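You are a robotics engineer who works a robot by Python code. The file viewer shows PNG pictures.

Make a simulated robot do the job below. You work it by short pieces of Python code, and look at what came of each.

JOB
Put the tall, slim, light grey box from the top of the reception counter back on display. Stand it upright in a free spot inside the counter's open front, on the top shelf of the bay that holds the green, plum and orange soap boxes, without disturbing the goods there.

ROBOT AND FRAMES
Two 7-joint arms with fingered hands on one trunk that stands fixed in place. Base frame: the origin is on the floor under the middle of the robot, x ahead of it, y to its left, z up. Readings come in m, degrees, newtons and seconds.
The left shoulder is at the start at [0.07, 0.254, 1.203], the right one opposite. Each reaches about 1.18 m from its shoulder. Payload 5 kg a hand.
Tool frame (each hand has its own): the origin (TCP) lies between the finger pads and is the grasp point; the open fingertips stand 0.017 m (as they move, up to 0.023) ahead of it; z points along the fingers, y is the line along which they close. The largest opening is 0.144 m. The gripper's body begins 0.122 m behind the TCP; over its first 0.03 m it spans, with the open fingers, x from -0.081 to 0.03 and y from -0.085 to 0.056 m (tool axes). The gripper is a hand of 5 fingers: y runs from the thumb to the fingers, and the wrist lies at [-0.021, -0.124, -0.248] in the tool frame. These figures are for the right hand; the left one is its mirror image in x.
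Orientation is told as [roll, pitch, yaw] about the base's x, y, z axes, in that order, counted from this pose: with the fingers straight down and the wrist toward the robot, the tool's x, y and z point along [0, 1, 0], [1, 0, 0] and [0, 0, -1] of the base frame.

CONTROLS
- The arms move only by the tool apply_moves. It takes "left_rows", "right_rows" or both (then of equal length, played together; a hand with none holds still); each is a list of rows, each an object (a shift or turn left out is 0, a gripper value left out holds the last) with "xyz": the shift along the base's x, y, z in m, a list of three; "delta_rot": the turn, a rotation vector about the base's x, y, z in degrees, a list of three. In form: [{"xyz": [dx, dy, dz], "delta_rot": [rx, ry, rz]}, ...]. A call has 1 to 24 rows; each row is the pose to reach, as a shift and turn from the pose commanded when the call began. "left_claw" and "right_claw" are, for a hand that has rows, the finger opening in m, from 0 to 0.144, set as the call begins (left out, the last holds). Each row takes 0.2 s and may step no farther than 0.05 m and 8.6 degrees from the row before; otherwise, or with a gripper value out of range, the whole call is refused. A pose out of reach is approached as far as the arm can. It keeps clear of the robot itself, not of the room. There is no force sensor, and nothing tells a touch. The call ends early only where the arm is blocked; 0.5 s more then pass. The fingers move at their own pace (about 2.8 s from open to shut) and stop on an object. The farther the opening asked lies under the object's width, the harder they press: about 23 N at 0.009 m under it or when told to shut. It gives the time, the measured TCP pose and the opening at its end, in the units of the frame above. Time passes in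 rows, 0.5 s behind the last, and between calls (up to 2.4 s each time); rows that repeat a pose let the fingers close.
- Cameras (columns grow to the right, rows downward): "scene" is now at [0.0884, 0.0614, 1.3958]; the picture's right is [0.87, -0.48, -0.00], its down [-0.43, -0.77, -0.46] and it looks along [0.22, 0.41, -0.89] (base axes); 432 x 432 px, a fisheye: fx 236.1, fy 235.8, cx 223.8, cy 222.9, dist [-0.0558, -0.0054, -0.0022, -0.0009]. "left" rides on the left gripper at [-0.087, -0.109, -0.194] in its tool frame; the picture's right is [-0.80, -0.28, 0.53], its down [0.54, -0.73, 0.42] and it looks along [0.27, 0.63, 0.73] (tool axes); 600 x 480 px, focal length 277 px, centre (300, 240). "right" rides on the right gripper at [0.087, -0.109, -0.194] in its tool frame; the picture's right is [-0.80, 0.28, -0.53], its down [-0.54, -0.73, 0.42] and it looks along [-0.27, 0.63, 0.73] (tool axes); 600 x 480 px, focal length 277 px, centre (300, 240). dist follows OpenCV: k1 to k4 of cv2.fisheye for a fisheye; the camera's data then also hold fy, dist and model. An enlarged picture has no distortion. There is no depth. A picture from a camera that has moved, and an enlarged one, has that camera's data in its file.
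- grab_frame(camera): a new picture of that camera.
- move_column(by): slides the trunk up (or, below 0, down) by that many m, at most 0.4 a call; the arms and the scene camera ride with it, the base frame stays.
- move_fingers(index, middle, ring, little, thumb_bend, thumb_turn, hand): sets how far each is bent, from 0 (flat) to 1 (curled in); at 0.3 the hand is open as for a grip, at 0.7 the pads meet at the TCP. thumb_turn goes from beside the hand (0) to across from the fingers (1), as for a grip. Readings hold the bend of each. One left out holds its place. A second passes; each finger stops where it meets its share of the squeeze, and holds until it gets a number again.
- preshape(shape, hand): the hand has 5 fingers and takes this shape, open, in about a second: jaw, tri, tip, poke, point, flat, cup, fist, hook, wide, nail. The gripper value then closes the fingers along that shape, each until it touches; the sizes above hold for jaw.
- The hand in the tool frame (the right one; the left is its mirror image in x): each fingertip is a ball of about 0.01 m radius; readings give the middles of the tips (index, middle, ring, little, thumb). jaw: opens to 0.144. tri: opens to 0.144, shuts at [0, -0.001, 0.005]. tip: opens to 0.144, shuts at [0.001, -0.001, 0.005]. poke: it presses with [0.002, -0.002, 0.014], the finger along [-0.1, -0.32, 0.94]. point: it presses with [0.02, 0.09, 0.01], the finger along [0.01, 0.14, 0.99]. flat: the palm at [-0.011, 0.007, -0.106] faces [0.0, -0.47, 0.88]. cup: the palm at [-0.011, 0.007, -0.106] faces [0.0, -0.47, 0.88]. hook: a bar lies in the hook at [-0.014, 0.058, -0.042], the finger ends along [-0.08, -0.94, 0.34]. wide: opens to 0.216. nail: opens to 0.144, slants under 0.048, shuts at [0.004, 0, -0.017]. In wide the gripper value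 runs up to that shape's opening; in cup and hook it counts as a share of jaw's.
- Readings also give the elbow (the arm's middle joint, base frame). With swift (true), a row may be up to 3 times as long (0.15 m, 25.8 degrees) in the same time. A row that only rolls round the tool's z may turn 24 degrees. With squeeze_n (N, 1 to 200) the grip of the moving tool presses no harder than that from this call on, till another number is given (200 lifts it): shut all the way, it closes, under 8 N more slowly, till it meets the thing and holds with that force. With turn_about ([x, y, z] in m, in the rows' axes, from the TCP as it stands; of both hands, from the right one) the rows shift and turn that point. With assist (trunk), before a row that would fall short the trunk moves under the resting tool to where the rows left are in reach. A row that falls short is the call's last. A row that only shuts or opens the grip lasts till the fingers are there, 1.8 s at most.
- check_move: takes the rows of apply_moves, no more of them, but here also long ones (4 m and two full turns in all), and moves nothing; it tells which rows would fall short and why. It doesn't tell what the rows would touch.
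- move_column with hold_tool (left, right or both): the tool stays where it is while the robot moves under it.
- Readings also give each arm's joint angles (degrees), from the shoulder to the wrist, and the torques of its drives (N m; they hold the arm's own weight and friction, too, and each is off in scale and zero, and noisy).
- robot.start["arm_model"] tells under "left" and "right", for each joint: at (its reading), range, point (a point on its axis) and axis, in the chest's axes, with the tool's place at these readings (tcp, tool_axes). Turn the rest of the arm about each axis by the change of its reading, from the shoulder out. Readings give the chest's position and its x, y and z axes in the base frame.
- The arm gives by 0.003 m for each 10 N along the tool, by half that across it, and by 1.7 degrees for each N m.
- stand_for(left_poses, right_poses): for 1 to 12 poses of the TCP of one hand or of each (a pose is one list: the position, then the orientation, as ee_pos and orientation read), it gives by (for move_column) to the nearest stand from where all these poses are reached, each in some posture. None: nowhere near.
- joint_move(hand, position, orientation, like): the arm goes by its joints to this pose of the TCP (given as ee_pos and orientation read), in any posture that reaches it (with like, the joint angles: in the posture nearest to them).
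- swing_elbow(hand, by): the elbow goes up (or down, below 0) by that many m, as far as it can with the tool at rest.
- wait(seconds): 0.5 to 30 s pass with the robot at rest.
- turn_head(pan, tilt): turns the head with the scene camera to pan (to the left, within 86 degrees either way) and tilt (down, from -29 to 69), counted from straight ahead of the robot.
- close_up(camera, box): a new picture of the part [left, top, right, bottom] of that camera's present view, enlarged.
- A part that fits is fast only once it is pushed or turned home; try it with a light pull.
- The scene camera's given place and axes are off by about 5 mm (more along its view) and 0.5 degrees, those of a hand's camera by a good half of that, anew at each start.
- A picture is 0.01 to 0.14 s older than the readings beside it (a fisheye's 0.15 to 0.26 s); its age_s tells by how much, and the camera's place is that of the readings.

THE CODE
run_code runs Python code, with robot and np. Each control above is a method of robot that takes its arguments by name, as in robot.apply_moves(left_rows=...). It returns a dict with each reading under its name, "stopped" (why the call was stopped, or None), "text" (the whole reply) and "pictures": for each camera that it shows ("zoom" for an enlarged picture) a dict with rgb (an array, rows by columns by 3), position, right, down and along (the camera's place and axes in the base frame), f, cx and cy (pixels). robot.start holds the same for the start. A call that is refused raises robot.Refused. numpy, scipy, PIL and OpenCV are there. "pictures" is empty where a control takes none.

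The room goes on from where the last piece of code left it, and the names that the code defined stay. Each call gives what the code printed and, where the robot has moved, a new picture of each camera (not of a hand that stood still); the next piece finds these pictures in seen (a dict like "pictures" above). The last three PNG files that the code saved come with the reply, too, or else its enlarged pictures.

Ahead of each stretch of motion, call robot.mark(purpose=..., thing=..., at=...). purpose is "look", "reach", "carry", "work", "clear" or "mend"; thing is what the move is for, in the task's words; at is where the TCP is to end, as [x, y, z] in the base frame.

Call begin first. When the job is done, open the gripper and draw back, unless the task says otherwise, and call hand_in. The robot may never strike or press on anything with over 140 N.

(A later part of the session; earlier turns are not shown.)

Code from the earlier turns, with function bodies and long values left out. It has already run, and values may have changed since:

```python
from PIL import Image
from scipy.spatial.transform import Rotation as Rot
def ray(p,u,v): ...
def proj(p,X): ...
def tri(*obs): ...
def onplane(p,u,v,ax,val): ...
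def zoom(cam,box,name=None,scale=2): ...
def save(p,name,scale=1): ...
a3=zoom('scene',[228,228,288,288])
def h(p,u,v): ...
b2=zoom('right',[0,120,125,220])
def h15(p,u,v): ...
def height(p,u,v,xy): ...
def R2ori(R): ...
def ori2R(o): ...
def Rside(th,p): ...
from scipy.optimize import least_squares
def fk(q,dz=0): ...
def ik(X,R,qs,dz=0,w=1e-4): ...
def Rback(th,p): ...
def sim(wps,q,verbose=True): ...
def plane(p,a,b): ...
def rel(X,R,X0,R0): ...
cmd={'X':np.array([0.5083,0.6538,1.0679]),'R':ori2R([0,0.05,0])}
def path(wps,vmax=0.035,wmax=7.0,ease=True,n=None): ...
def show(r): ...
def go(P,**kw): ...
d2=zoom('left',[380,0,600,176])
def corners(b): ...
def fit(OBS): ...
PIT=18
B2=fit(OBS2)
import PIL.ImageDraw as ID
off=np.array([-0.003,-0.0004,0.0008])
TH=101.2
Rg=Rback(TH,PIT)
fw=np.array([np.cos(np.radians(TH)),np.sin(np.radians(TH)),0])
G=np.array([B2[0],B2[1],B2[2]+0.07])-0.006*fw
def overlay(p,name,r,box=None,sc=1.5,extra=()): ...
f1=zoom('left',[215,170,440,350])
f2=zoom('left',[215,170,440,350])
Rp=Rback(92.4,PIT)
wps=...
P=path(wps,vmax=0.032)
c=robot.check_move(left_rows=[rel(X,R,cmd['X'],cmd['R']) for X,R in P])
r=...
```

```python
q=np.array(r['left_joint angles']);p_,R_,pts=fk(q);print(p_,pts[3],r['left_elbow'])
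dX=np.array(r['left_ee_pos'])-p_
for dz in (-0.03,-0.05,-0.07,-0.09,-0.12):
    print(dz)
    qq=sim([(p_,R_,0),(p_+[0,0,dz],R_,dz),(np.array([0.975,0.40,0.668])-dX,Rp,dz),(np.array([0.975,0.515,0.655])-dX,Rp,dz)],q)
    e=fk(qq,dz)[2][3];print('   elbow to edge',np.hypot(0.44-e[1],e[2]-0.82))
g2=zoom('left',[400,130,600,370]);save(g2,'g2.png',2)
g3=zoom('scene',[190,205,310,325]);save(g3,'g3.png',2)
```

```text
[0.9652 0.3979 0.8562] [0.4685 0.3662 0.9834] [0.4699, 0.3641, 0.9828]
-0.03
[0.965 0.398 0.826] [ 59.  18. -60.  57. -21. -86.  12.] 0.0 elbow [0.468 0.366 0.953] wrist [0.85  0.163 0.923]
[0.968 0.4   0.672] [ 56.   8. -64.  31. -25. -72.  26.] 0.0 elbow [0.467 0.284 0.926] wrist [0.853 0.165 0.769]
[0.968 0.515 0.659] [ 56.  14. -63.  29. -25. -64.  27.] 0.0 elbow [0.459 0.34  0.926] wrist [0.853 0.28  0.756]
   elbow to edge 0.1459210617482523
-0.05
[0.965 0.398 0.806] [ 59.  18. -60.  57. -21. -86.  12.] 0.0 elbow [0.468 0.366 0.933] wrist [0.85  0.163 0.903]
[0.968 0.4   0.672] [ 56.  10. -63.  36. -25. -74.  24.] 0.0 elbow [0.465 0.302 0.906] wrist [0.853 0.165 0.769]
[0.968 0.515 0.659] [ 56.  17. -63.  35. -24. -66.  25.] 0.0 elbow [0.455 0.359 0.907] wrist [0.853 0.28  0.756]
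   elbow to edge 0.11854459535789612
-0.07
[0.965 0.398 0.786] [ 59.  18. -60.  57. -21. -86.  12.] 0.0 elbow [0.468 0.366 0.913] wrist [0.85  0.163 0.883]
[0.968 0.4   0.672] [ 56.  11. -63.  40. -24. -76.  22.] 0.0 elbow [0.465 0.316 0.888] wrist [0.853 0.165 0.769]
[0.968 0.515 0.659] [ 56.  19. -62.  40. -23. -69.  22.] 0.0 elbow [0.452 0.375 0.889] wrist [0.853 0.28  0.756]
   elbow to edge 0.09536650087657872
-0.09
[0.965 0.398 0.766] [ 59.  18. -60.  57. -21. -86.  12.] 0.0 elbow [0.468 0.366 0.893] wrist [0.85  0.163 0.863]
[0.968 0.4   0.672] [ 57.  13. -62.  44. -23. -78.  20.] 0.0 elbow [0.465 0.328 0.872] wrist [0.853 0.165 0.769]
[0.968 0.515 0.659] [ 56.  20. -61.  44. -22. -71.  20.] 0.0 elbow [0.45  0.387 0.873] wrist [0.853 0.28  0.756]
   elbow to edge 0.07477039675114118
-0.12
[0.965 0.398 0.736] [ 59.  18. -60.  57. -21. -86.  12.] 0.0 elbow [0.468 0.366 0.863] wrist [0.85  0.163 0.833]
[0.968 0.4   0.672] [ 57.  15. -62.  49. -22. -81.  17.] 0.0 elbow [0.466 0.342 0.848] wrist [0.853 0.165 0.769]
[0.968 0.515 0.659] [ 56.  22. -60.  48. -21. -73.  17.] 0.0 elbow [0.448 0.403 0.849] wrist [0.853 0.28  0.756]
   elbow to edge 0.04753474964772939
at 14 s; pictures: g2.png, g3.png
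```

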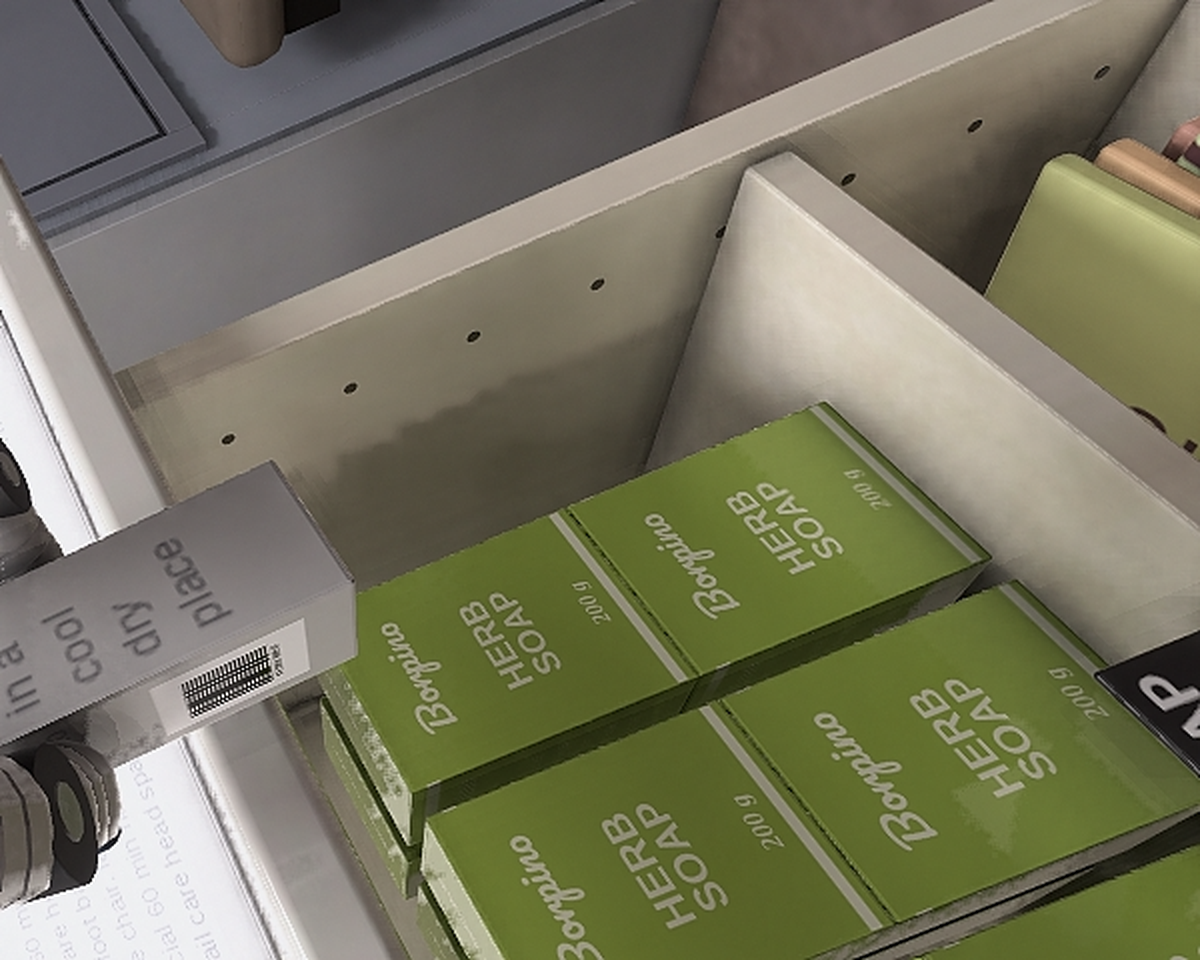

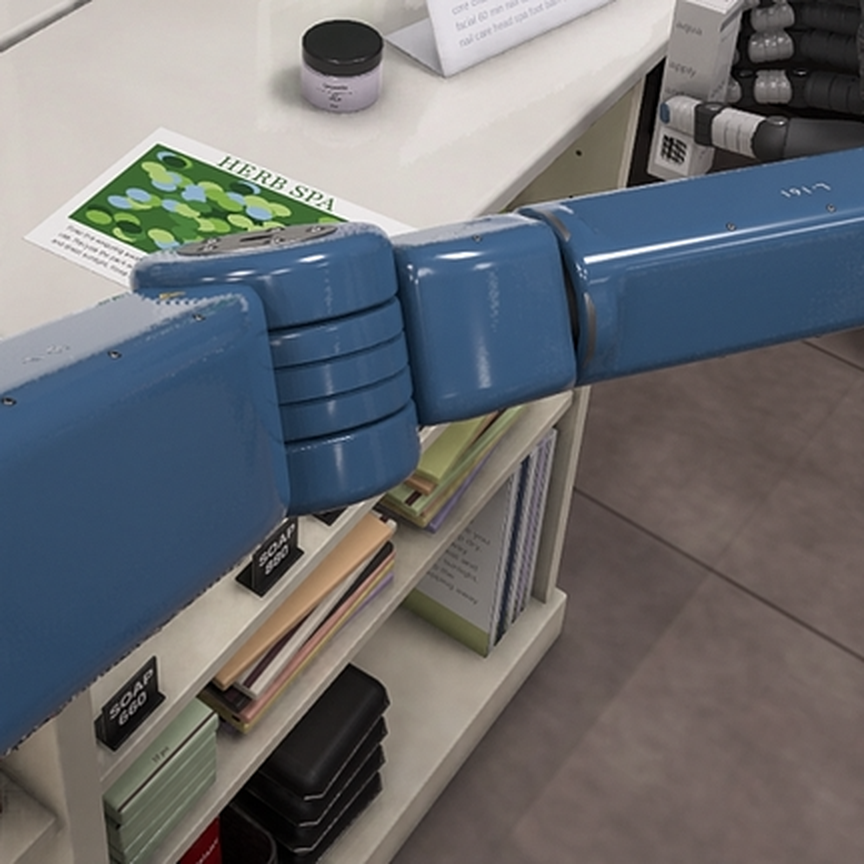

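```python
print('shelf cor',tri(h(g2,750,168),h15(d2,325,125)),tri(h(g2,750,168),h15(b2,705,236)),tri(h(g2,750,168),h15(d2,325,125),h15(b2,705,236),h(a3,720,213)))
print('g3r',tri(h(g2,826,402),h15(b2,396,227)),tri(h(g2,826,402),h(a3,516,235)))
print('g3l',tri(h(g2,992,558),h15(b2,225,343)),tri(h(g2,992,558),h(a3,425,316)))
print('tag top',tri(h(g2,1095,675),h15(b2,238,459)))
r=robot.move_column(by=-0.045);show(r)
cmd['X']=cmd['X']+[0,0,-0.045]
P=path([([0.977,0.412,0.70],Rp),([0.978,0.43,0.675],Rp)],vmax=0.032)
c=robot.check_move(left_rows=[rel(X,R,cmd['X'],cmd['R']) for X,R in P]+[rel([0.98,0.525,0.64],Rp,cmd['X'],cmd['R'])]);print(c['text'])
print(np.array([p[0] for p in P]))
```

```text
shelf cor (array([1.097 , 0.5126, 0.5558]), [0.0005, 0.0005]) (array([1.0973, 0.5133, 0.5548]), [0.0001, 0.0001]) (array([1.0946, 0.5083, 0.5624]), [0.0032, 0.004, 0.0024, 0.0079])
g3r (array([1.0303, 0.5721, 0.5571]), [0.0005, 0.0005]) (array([1.0248, 0.5572, 0.5696]), [0.0024, 0.0024])
g3l (array([0.9598, 0.5692, 0.5578]), [0.0013, 0.0013]) (array([0.957 , 0.5553, 0.5702]), [0.0034, 0.0034])
tag top (array([0.9116, 0.5179, 0.5966]), [0.0008, 0.0008])
stopped None
time_s 15.4
left_ee_pos [0.9722, 0.3988, 0.8072]
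left_orientation [71.9, 0.0, 2.3]
left_finger_gap 0.0283
left_bend [0.63, 0.63, 0.64, 0.66, 0.62, 1.0]
left_fingertips [[-0.0093, 0.022, 0.0049], [0.0159, 0.023, 0.0054], [0.0387, 0.0224, 0.0002], [0.0615, 0.0208, -0.017], [-0.0008, -0.0278, 0.0044]]
left_joint angles [59.5, 17.8, -60.8, 57.0, -20.0, -85.7, 11.8]
left_joint torques [59.79, -1.7, 8.59, 11.84, -2.58, 0.03, 0.56]
left_elbow [0.4734, 0.3702, 0.9399]
right_ee_pos [0.718, 0.0601, 1.0664]
chest position [0.0066, 0.0014, 1.1559]
every row is in reach
left fingertips at the last pose, as now bent (base frame): [[1.001, 0.527, 0.631], [1.0, 0.535, 0.655], [0.999, 0.537, 0.678], [0.999, 0.528, 0.705], [0.951, 0.527, 0.64]]
[[0.9751 0.4001 0.7947]
 [0.9754 0.401  0.7735]
 [0.9758 0.4034 0.7468]
 [0.9764 0.4073 0.7219]
 [0.9771 0.4125 0.6983]
 [0.9777 0.4234 0.6821]
 [0.978  0.43   0.675 ]]
at 15 s; pictures: scene, right, left
```

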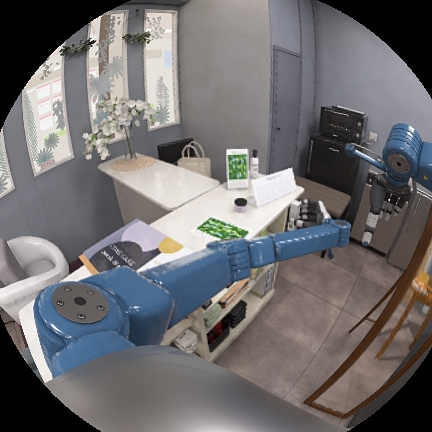

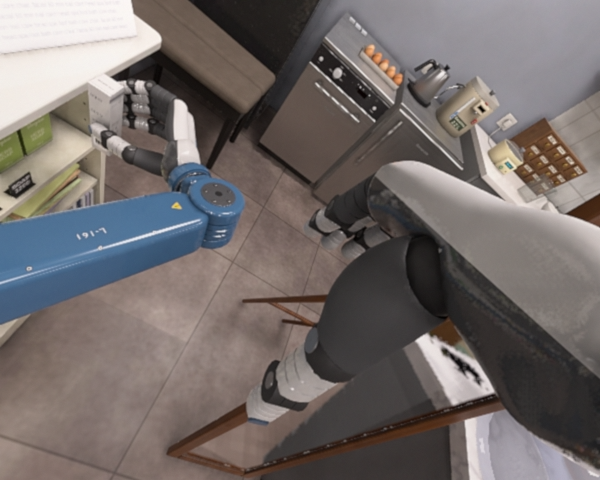

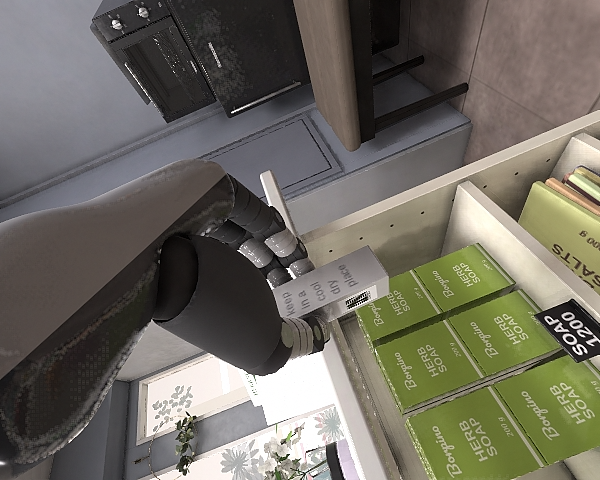

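```python
k1=zoom('left',[400,160,600,400]);save(k1,'k1.png',2)
kr=zoom('right',[0,60,200,220]);save(kr,'kr.png',2)
P=path([([0.979,0.412,0.70],Rp),([0.984,0.435,0.662],Rp)],vmax=0.032)
r=go(P);rk2=r
k2=zoom('left',[330,150,530,390]);save(k2,'k2.png',2)
```

```text
stopped None
time_s 17.9
left_ee_pos [0.9817, 0.4349, 0.6627]
left_orientation [71.9, 0.1, 2.6]
left_finger_gap 0.0282
left_bend [0.63, 0.63, 0.64, 0.66, 0.61, 1.0]
left_fingertips [[-0.009, 0.0236, 0.0048], [0.0159, 0.023, 0.0054], [0.0382, 0.0214, -0.0002], [0.0615, 0.0208, -0.017], [-0.0008, -0.0278, 0.0044]]
left_joint angles [56.8, 10.0, -62.3, 31.5, -25.6, -69.8, 25.1]
left_joint torques [60.9, -2.37, 1.38, 11.3, -2.34, -0.67, 0.49]
left_elbow [0.4685, 0.3036, 0.9148]
right_ee_pos [0.7194, 0.0607, 1.0653]
chest position [0.0091, 0.0, 1.1571]
cmd [0.984 0.435 0.662] [72.   0.   2.4]
at 18 s; pictures: scene, left, k1.png, kr.png, k2.png
```

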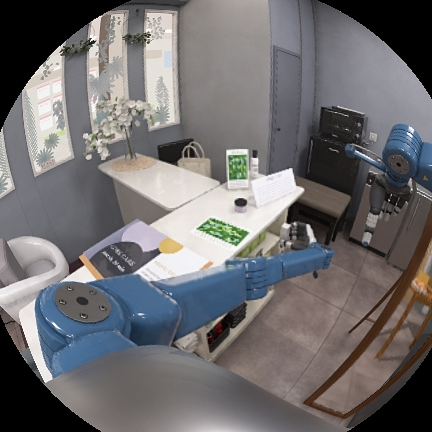

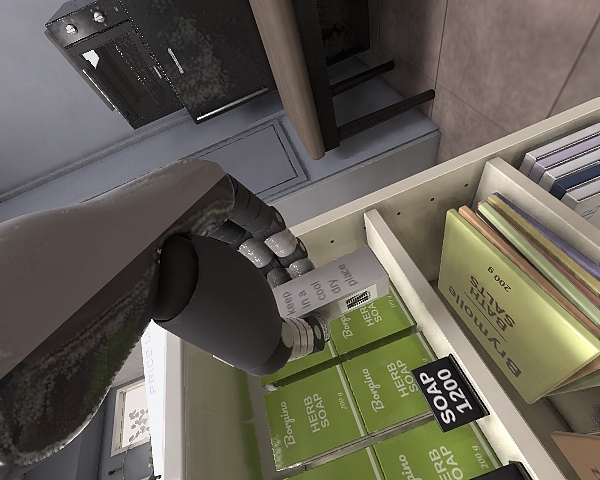

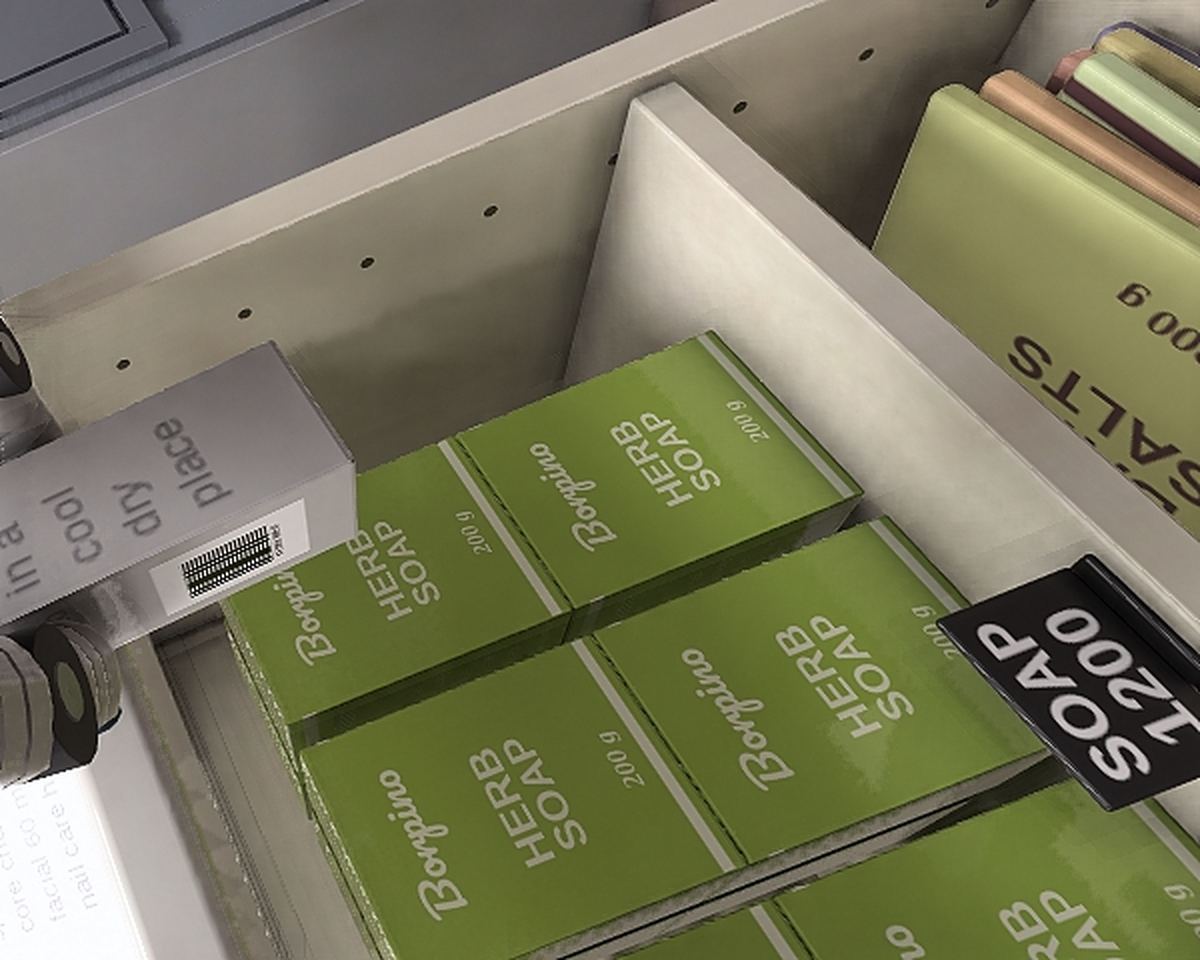

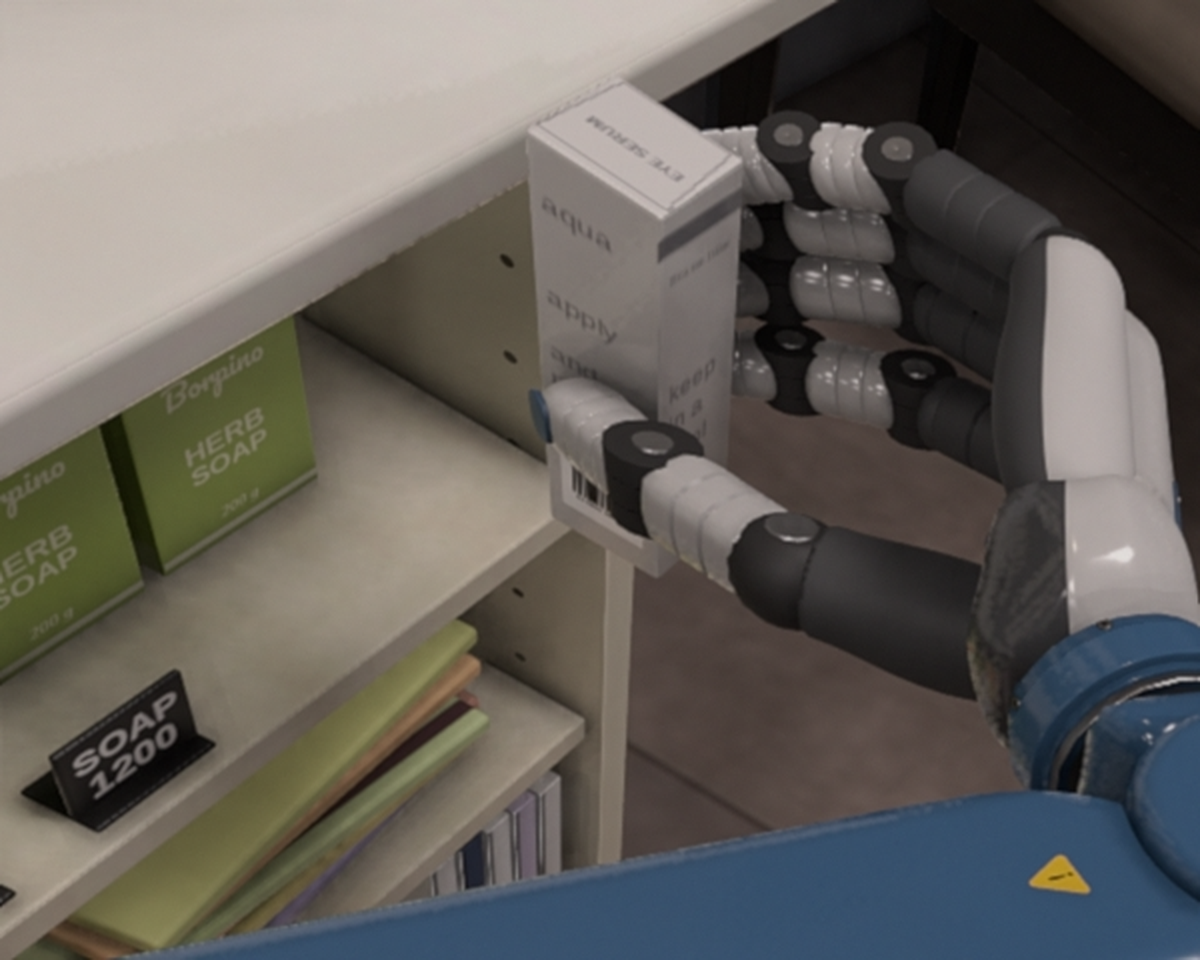

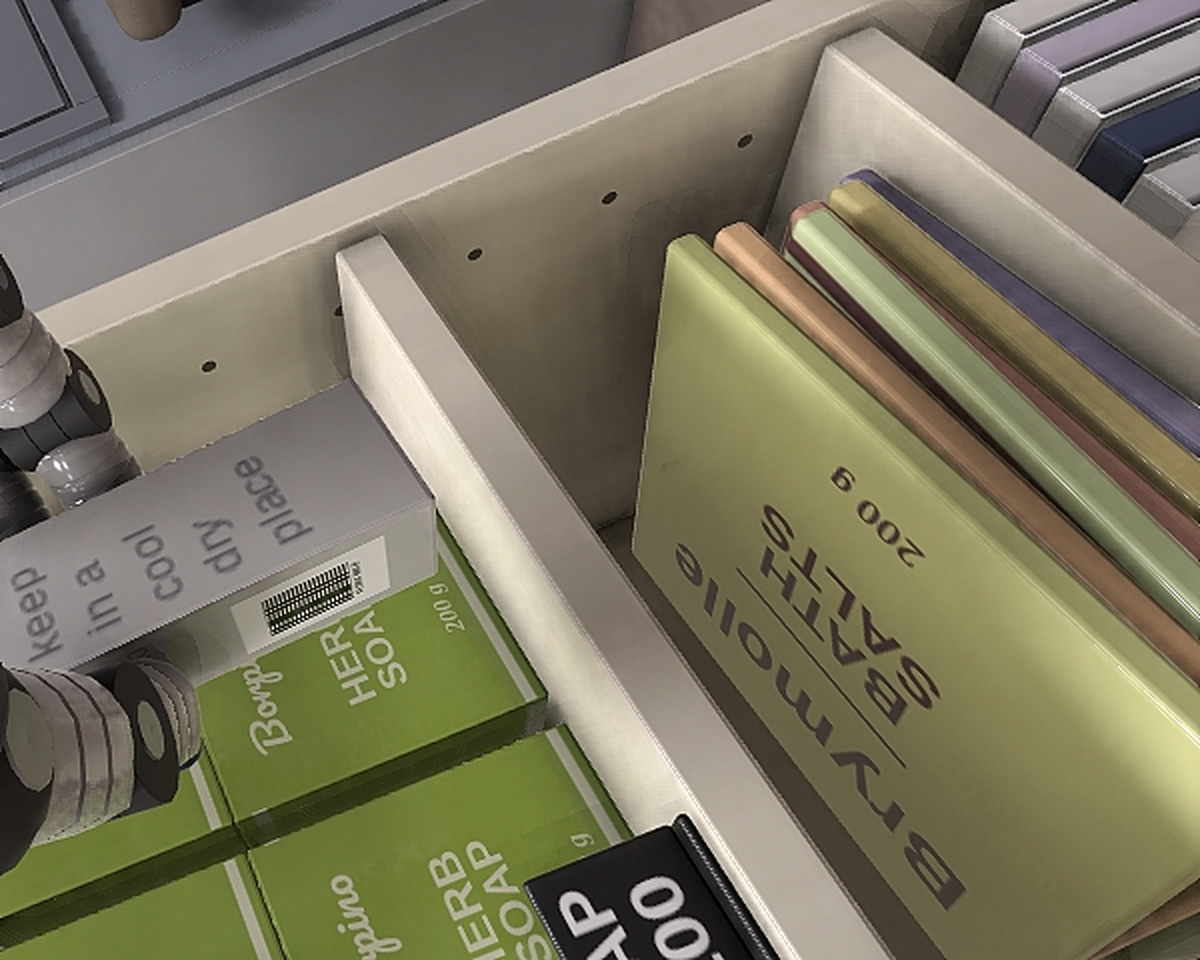

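```python
PTS={'cor':[h(g2,750,168),h(k1,634,98),h(k2,338,254),h15(d2,325,125)],
'cor_under':[h(g2,792,151),h(k1,676,81),h(k2,381,234)],
'g3l':[h(g2,992,558),h(k1,862,493),h(k2,548,695)],
'g3r':[h(g2,826,402),h(k1,710,331)],
'g2r':[h(g2,1015,580),h(k1,885,516),h(k2,562,725)],
'g3mid_l':[h(g2,699,676),h(k1,572,611),h(k2,238,821)],
'g3top_l':[h(g2,412,793),h(k1,287,724)],
'tagtop':[h(g2,1095,675),h(k1,937,623),h(k2,524,885)],
'tagbase':[h(k1,1087,555),h(k2,682,815),h15(d2,611,318)],
'hole1':[h(g2,597,285),h(k1,490,211),h(k2,208,367)],
'hole2':[h(g2,848,179),h(k1,740,107),h(k2,475,255)],
'hole3':[h(g2,975,126),h(k1,866,54),h(k2,609,198)],
'walltop':[h(g2,113,373),h(k1,2,300)]}
for k,v in PTS.items(): print(k,*tri(*v))
print('with right')
print('g3l',tri(*PTS['g3l'],h(kr,164,574)));print('g3r',tri(*PTS['g3r'],h(kr,316,477)));print('tagbase',tri(*PTS['tagbase'],h(kr,215,745)));print('hole1',tri(*PTS['hole1'],h(kr,510,357)))
# box in hand from k1 + kr (same moment)
def corners6(b):
    R=Rot.from_euler('xyz',b[3:6],degrees=True).as_matrix();o={}
    for k,(i,j) in dict(n=(-1,-1),l=(-1,1),r=(1,-1),f=(1,1)).items():
        o['b'+k]=b[:3]+R@[i*0.0165,j*0.0164,0];o['t'+k]=b[:3]+R@[i*0.0165,j*0.0164,0.1495]
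    return o
OB=[('br',h(k1,272,341)),('bn',h(k1,354,461)),('bl',h(k1,355,531))]
OR=[('tn',h(kr,664,214)),('tl',h(kr,528,130)),('tf',h(kr,621,82)),('tr',h(kr,741,160)),('bn',h(kr,657,577)),('bl',h(kr,553,515))]
def f(x):
    c=corners6(x[:6])
    return np.r_[np.concatenate([(proj(p,c[k])-[u,v])/p['f']*1000 for k,(p,u,v) in OB]),np.concatenate([(proj(p,c[k]+x[6:9])-[u,v])/p['f']*1000 for k,(p,u,v) in OR]),x[6:9]/0.004]
s=least_squares(f,[0.97,0.405,0.737,0,0,2,0,0,0],x_scale=[.001]*3+[1]*3+[.001]*3);print(s.x,s.fun.round(1))
```

```text
cor [1.0961 0.5123 0.557 ] [0.001, 0.0008, 0.0002, 0.0002]
cor_under [1.0949 0.5103 0.5425] [0.0007, 0.0009, 0.0003]
g3l [0.9589 0.569  0.5583] [0.001, 0.0013, 0.0006]
g3r [1.0197 0.5475 0.574 ] [0.0, 0.0]
g2r [0.9495 0.5663 0.5597] [0.0007, 0.0009, 0.0005]
g3mid_l [0.9597 0.5729 0.6569] [0.001, 0.0014, 0.0006]
g3top_l [0.9564 0.5591 0.7593] [0.0001, 0.0001]
tagtop [0.9109 0.5172 0.5974] [0.0007, 0.001, 0.0006]
tagbase [0.9118 0.5101 0.5599] [0.0008, 0.0007, 0.0004]
hole1 [1.0957 0.5443 0.6083] [0.0006, 0.0008, 0.0002]
hole2 [1.0953 0.5429 0.5083] [0.0008, 0.0009, 0.0002]
hole3 [1.0947 0.5416 0.4591] [0.0007, 0.0009, 0.0002]
walltop [1.109  0.496  0.7919] [0.0002, 0.0002]
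with right
g3l (array([0.9589, 0.5672, 0.5593]), [0.0011, 0.0014, 0.0009, 0.0013])
g3r (array([1.0282, 0.5678, 0.5613]), [0.0012, 0.0008, 0.0005])
tagbase (array([0.9118, 0.5095, 0.5601]), [0.001, 0.0006, 0.0005, 0.0008])
hole1 (array([1.0944, 0.5416, 0.6093]), [0.0002, 0.0011, 0.001, 0.0011])
[ 0.9745  0.4081  0.7379 -0.1205 -2.0206  2.4949  0.0037 -0.0038 -0.0061] [ 1.5 -0.8 -1.2  0.2 -0.2  0.5 -1.8  1.7  1.3  0.4 -0.9 -2.8  1.1  0.5
 -0.  -0.1  0.4  0.3  0.9 -0.9 -1.5]
at 18 s; pictures: none, as the robot has not moved
```

```python
r=robot.move_column(by=-0.022);show(r)
cmd['X']=cmd['X']+[0,0,-0.022]
Rq=Rot.from_euler('y',1.8,degrees=True).as_matrix()@Rp
P=path([([0.987,0.50,0.640],Rq),([0.988,0.530,0.635],Rq)],vmax=0.022)
c=robot.check_move(left_rows=[rel(X,R,cmd['X'],cmd['R']) for X,R in P]+[rel([0.988,0.532,0.624],Rq,cmd['X'],cmd['R'])]);print(c['text'])
print(np.array([p[0] for p in P]))
if c['text'].startswith('every row') and abs(r['left_ee_pos'][2]-0.6407)<0.004:
    r=go(P);rn=r
    n1=zoom('left',[310,200,460,320]);save(n1,'n1.png',2)
    nr=zoom('right',[0,90,150,210]);save(nr,'nr.png',2)
```

```text
stopped None
time_s 18.9
left_ee_pos [0.9808, 0.436, 0.6422]
left_orientation [71.9, 0.0, 2.6]
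left_finger_gap 0.0282
left_bend [0.63, 0.63, 0.64, 0.66, 0.61, 1.0]
left_fingertips [[-0.009, 0.0236, 0.0048], [0.0159, 0.023, 0.0054], [0.0382, 0.0214, -0.0002], [0.0615, 0.0208, -0.017], [-0.0008, -0.0278, 0.0044]]
left_joint angles [57.2, 10.0, -63.7, 31.2, -24.5, -69.8, 25.6]
left_joint torques [59.86, -2.08, 1.74, 10.96, -2.29, -0.57, 0.52]
left_elbow [0.4707, 0.3049, 0.8966]
right_ee_pos [0.7194, 0.0613, 1.0439]
chest position [0.0075, 0.0009, 1.1369]
every row is in reach
left fingertips at the last pose, as now bent (base frame): [[1.009, 0.535, 0.615], [1.009, 0.542, 0.639], [1.007, 0.544, 0.661], [1.009, 0.535, 0.688], [0.959, 0.534, 0.625]]
[[0.9843 0.4415 0.64  ]
 [0.9851 0.4553 0.64  ]
 [0.9859 0.4737 0.64  ]
 [0.9867 0.4919 0.64  ]
 [0.9874 0.5101 0.6392]
 [0.9878 0.5237 0.6364]
 [0.988  0.53   0.635 ]]
stopped None
time_s 21.4
left_ee_pos [0.9849, 0.5284, 0.6368]
left_orientation [72.0, 1.9, 2.2]
left_finger_gap 0.028
left_bend [0.62, 0.63, 0.64, 0.66, 0.62, 1.0]
left_fingertips [[-0.0087, 0.0238, 0.0054], [0.0164, 0.0248, 0.006], [0.0382, 0.0214, -0.0002], [0.0615, 0.0208, -0.017], [-0.0008, -0.0278, 0.0044]]
left_joint angles [57.5, 14.6, -62.0, 28.2, -23.7, -62.1, 23.7]
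left_joint torques [60.56, 0.63, 1.14, 11.06, -2.17, -0.83, 0.54]
left_elbow [0.4672, 0.3426, 0.9042]
right_ee_pos [0.7184, 0.0608, 1.0418]
chest position [0.0079, 0.0013, 1.1368]
cmd [0.988 0.53  0.635] [72.0754  1.7984  2.4012]
at 21 s; pictures: scene, right, left, n1.png, nr.png
```

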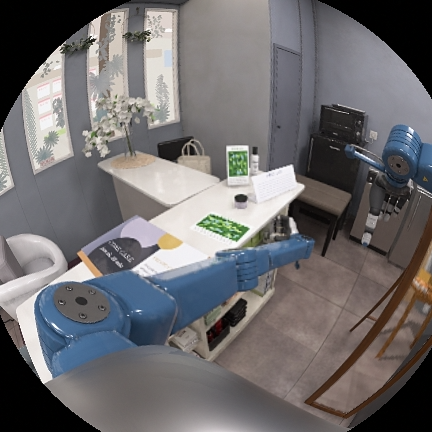

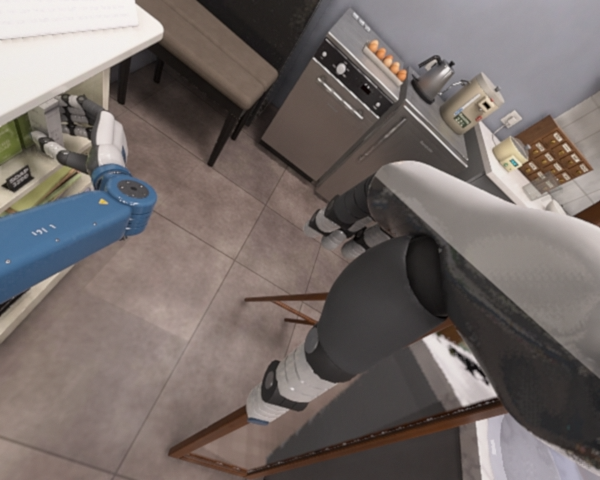

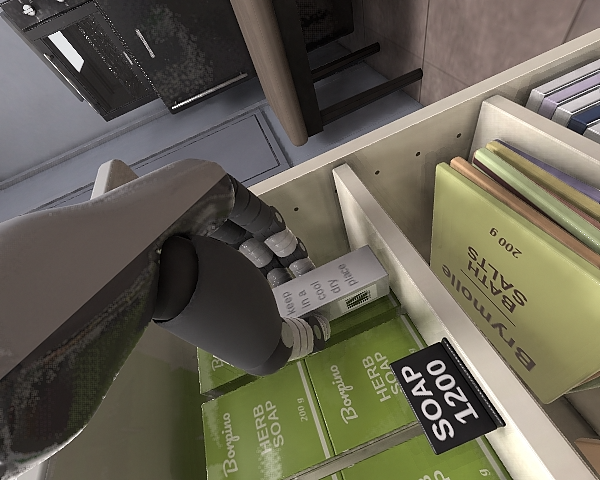

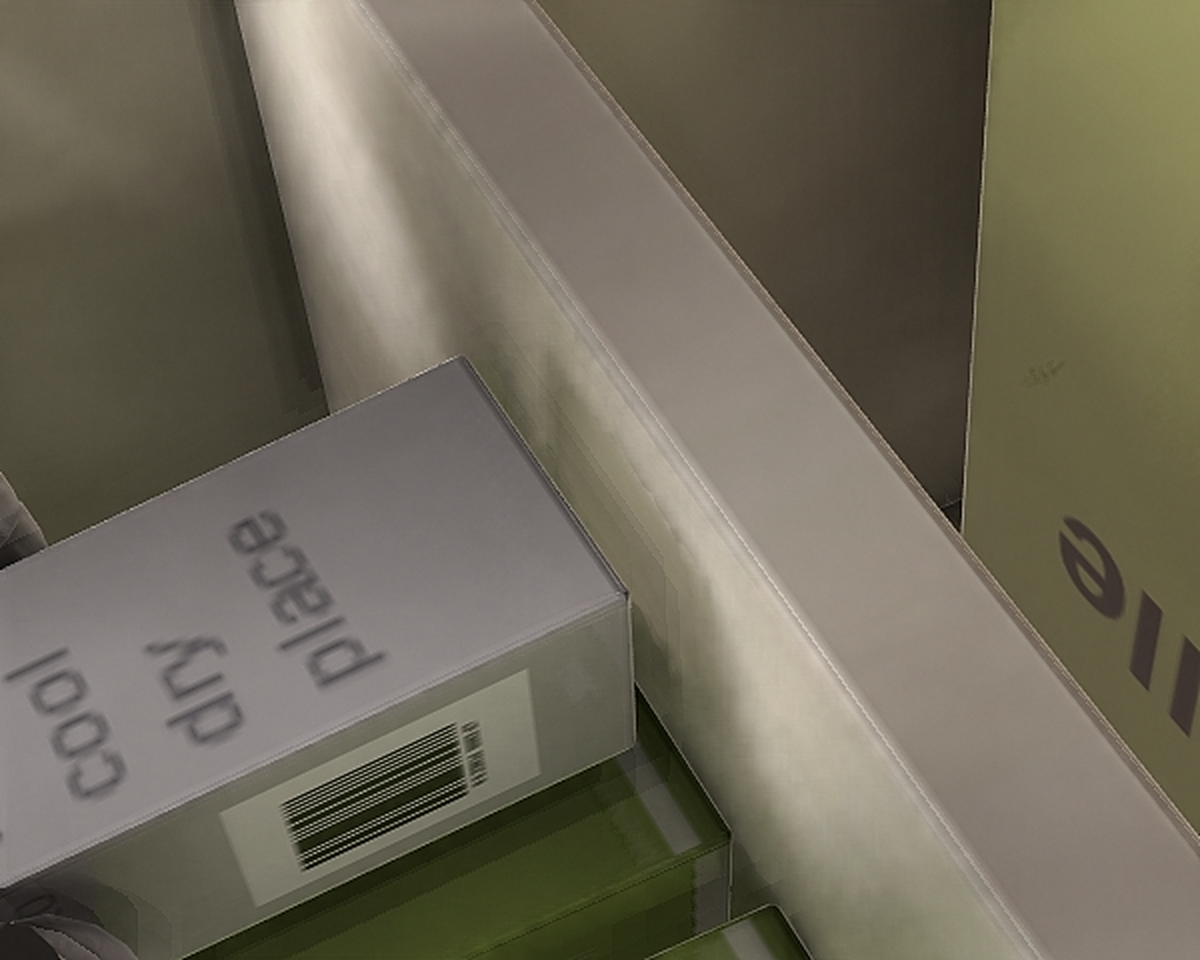

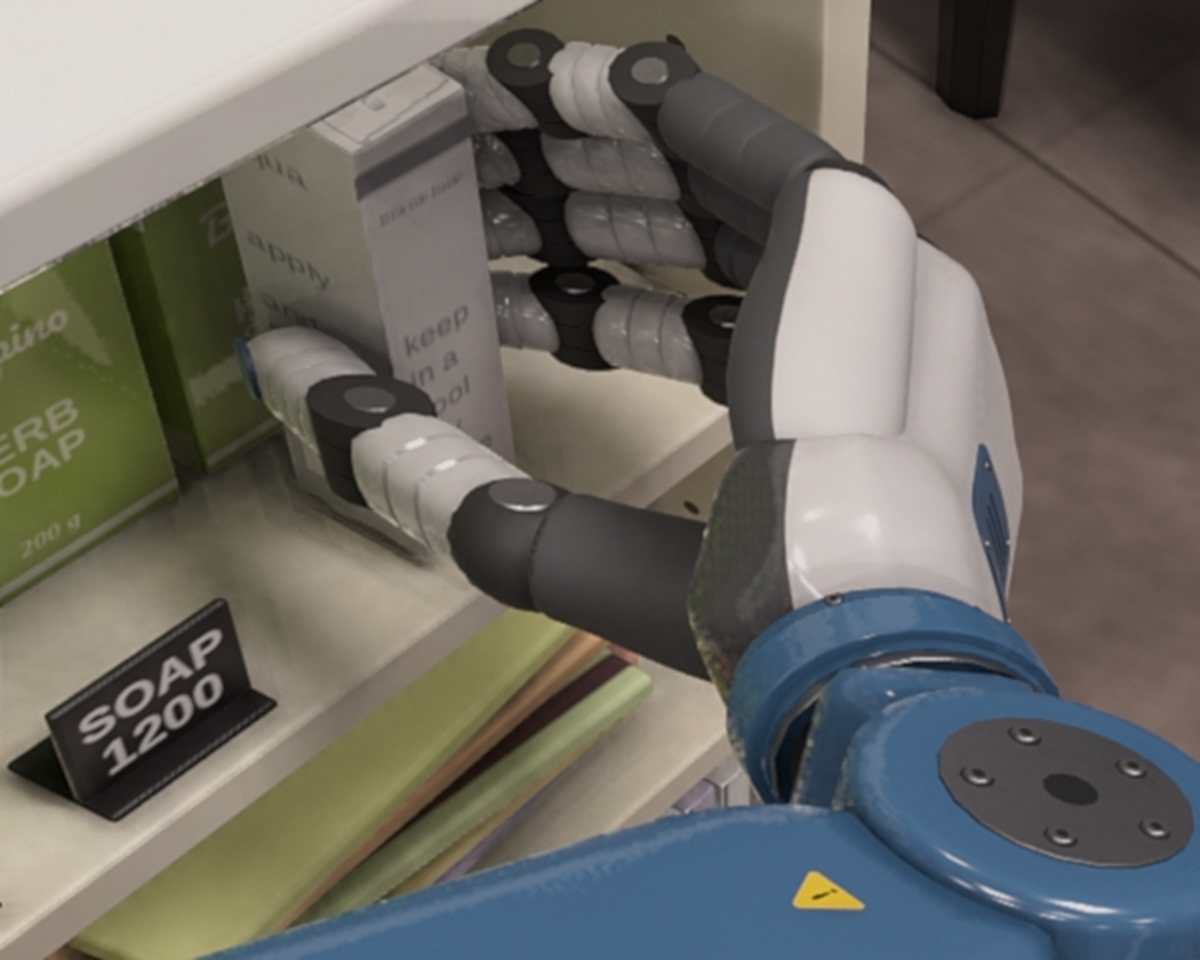

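```python
print('g3l',tri(*PTS['g3l'],h(n1,730,835)), tri(h(k2,548,695),h(n1,730,835)))
print('g2r',tri(*PTS['g2r'],h(n1,777,905)))
OB=[('br',h(n1,462,354)),('bn',h(n1,628,595)),('bl',h(n1,635,746))]
LN=[(('br','tr'),h(n1,0,569)),(('bn','tn'),h(n1,0,890)),(('bl','tl'),h(n1,185,958))]
OR=[('tn',h(nr,355,152)),('tr',h(nr,462,86)),('bl',h(nr,298,487))]
def lres(p,A,Bq,u,v):
    a=proj(p,A);b=proj(p,A*0.6+Bq*0.4);d=(b-a)/np.linalg.norm(b-a);w=np.array([u,v])-a;return (d[0]*w[1]-d[1]*w[0])/p['f']*1000
sh=tri(*PTS['g3l'],h(n1,730,835))[0]
o,d=ray(*h(nr,208,476));offR=(o+d*((sh-o)@d))-sh;print('right cam offset at shelf',offR)
def f(x):
    c=corners6(x[:6])
    return np.r_[np.concatenate([(proj(p,c[k])-[u,v])/p['f']*1000 for k,(p,u,v) in OB]),[lres(p,c[a],c[b],u,v) for (a,b),(p,u,v) in LN],np.concatenate([(proj(p,c[k]+offR)-[u,v])/p['f']*500 for k,(p,u,v) in OR])]
s=least_squares(f,[0.985,0.536,0.567,0,0,2],x_scale=[.001]*3+[1]*3);print(s.x,s.fun.round(1))
print('edge',[onplane(*h(n1,*o),2,sh[2]) for o in [(360,0),(700,470),(1040,955)]])
```

```text
g3l (array([0.9588, 0.5677, 0.559 ]), [0.001, 0.0013, 0.0008, 0.0007]) (array([0.9582, 0.5637, 0.5597]), [0.0005, 0.0005])
g2r (array([0.9496, 0.5665, 0.5595]), [0.0007, 0.001, 0.0004, 0.0004])
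right cam offset at shelf [ 0.0009 -0.0006  0.0001]
[ 0.9835  0.5328  0.5677  0.5077 -1.3067  3.5854] [-0.1  0.2  0.5 -0.  -0.2  0.4  0.1 -0.4 -0.3 -0.9  0.5 -0.1 -0.1  0.9
 -0.1]
edge [array([1.0413, 0.5058, 0.559 ]), array([0.9702, 0.5011, 0.559 ]), array([0.9209, 0.5   , 0.559 ])]
at 21 s; pictures: none, as the robot has not moved
```

```python
Rq2=Rot.from_euler('y',1.0,degrees=True).as_matrix()@Rq
P=path([(cmd['X']+[0.001,0.002,-0.0092],Rq2)],n=4)
r=go(P)
n2=zoom('left',[310,200,460,320]);save(n2,'n2.png',2)
nr2=zoom('right',[10,120,90,184]);save(nr2,'nr2.png',1.5)
```

```text
stopped None
time_s 22.7
left_ee_pos [0.9881, 0.5302, 0.6277]
left_orientation [72.1, 2.8, 2.4]
left_finger_gap 0.028
left_bend [0.63, 0.63, 0.64, 0.66, 0.61, 1.0]
left_fingertips [[-0.0087, 0.0238, 0.0054], [0.0164, 0.0248, 0.006], [0.0374, 0.022, 0.0], [0.0615, 0.0208, -0.017], [-0.0008, -0.0278, 0.0044]]
left_joint angles [58.9, 11.7, -62.6, 21.1, -24.0, -58.8, 24.8]
left_joint torques [57.07, -0.81, -1.31, 9.95, -1.22, -0.51, 0.61]
left_elbow [0.4748, 0.3178, 0.9089]
right_ee_pos [0.7183, 0.0605, 1.0419]
chest position [0.0079, 0.0008, 1.136]
cmd [0.989  0.532  0.6258] [72.1173  2.7975  2.4029]
at 23 s; pictures: scene, left, n2.png, nr2.png
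```

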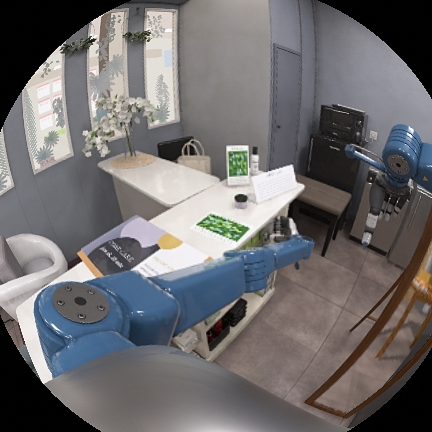

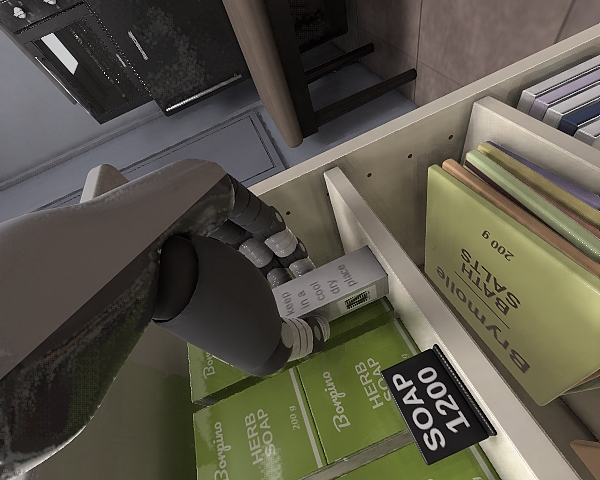

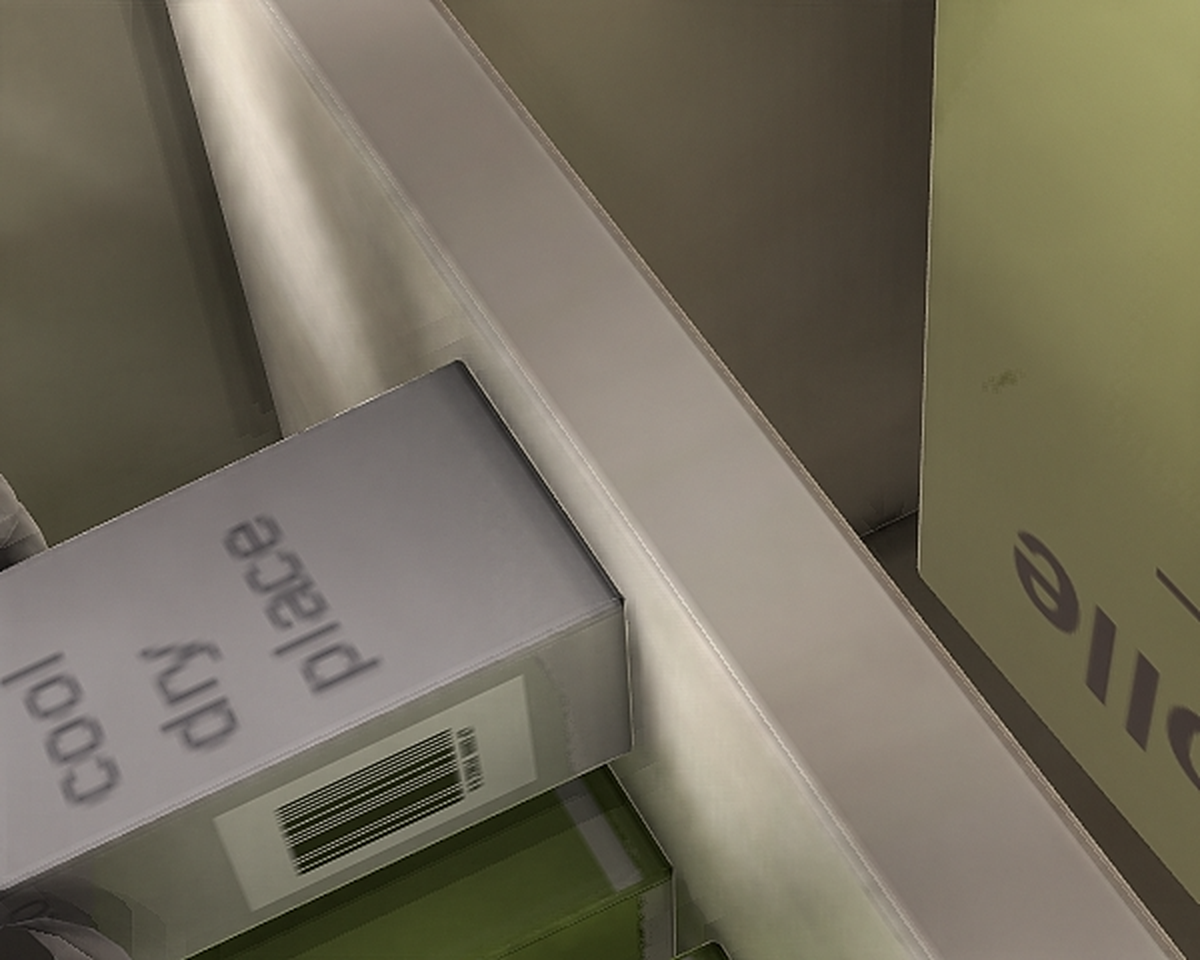

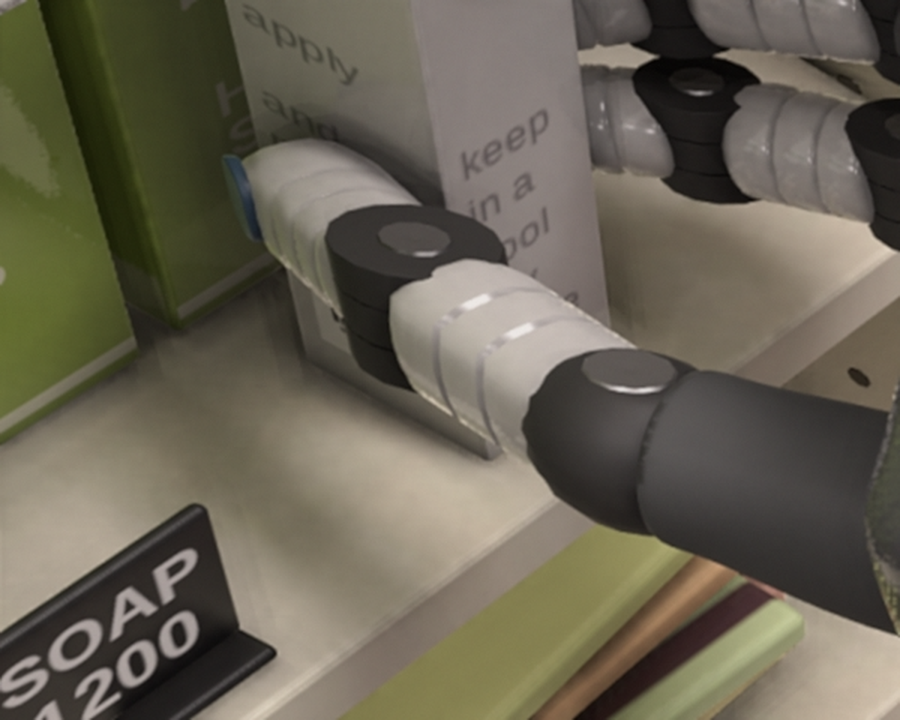

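```python
Zs=0.559
for nm,o in dict(br=(459,360),bn=(623,601),bl=(631,750),g3l=(671,873),e1=(268,0),e2=(600,480),e3=(930,955)).items(): print('L',nm,onplane(*h(n2,*o),2,Zs))
for nm,o in dict(bn=(492,459),bl=(308,360),g3l=(176,326),g3b=(278,268),e1=(250,718),e2=(560,503),e3=(895,255)).items(): print('R',nm,onplane(*h15(nr2,*o),2,Zs))
```

```text
L br [1.006  0.5271 0.559 ]
L bn [0.9721 0.5245 0.559 ]
L bl [0.9701 0.5584 0.559 ]
L g3l [0.9612 0.5753 0.559 ]
L e1 [1.0493 0.51   0.559 ]
L e2 [0.9764 0.5066 0.559 ]
L e3 [0.9263 0.5039 0.559 ]
R bn [0.9707 0.5175 0.559 ]
R bl [0.9686 0.5507 0.559 ]
R g3l [0.9604 0.5681 0.559 ]
R g3b [0.9825 0.5679 0.559 ]
R e1 [0.8991 0.5031 0.559 ]
R e2 [0.9701 0.5039 0.559 ]
R e3 [1.0633 0.5075 0.559 ]
at 23 s; pictures: none, as the robot has not moved
```

```python
robot.mark(purpose='clear',thing='tall slim light grey box',at=[0.975,0.37,0.68])
r=go([(cmd['X'],cmd['R'])],left_claw=0.066)
n3=zoom('left',[260,190,460,350]);save(n3,'n3.png',1.5)
nr3=zoom('right',[0,90,150,210]);save(nr3,'nr3.png',1.5)
```

```text
stopped None
time_s 28.6
left_ee_pos [0.9864, 0.5327, 0.6288]
left_orientation [72.1, 2.8, 2.4]
left_finger_gap 0.0618
left_bend [0.52, 0.52, 0.52, 0.52, 0.53, 1.0]
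left_fingertips [[-0.0076, 0.0438, 0.0055], [0.0158, 0.0432, 0.0061], [0.0388, 0.0428, -0.0006], [0.0602, 0.046, -0.0171], [-0.0005, -0.0435, 0.0041]]
left_joint angles [58.5, 12.6, -62.4, 22.9, -23.8, -59.6, 24.5]
left_joint torques [60.97, -0.78, -0.63, 9.8, -1.83, -0.71, 0.66]
left_elbow [0.4731, 0.3266, 0.9078]
right_ee_pos [0.7184, 0.0609, 1.0419]
chest position [0.0081, 0.0011, 1.136]
cmd [0.989  0.532  0.6258] [72.1173  2.7975  2.4029]
at 29 s; pictures: scene, left, n3.png, nr3.png
```

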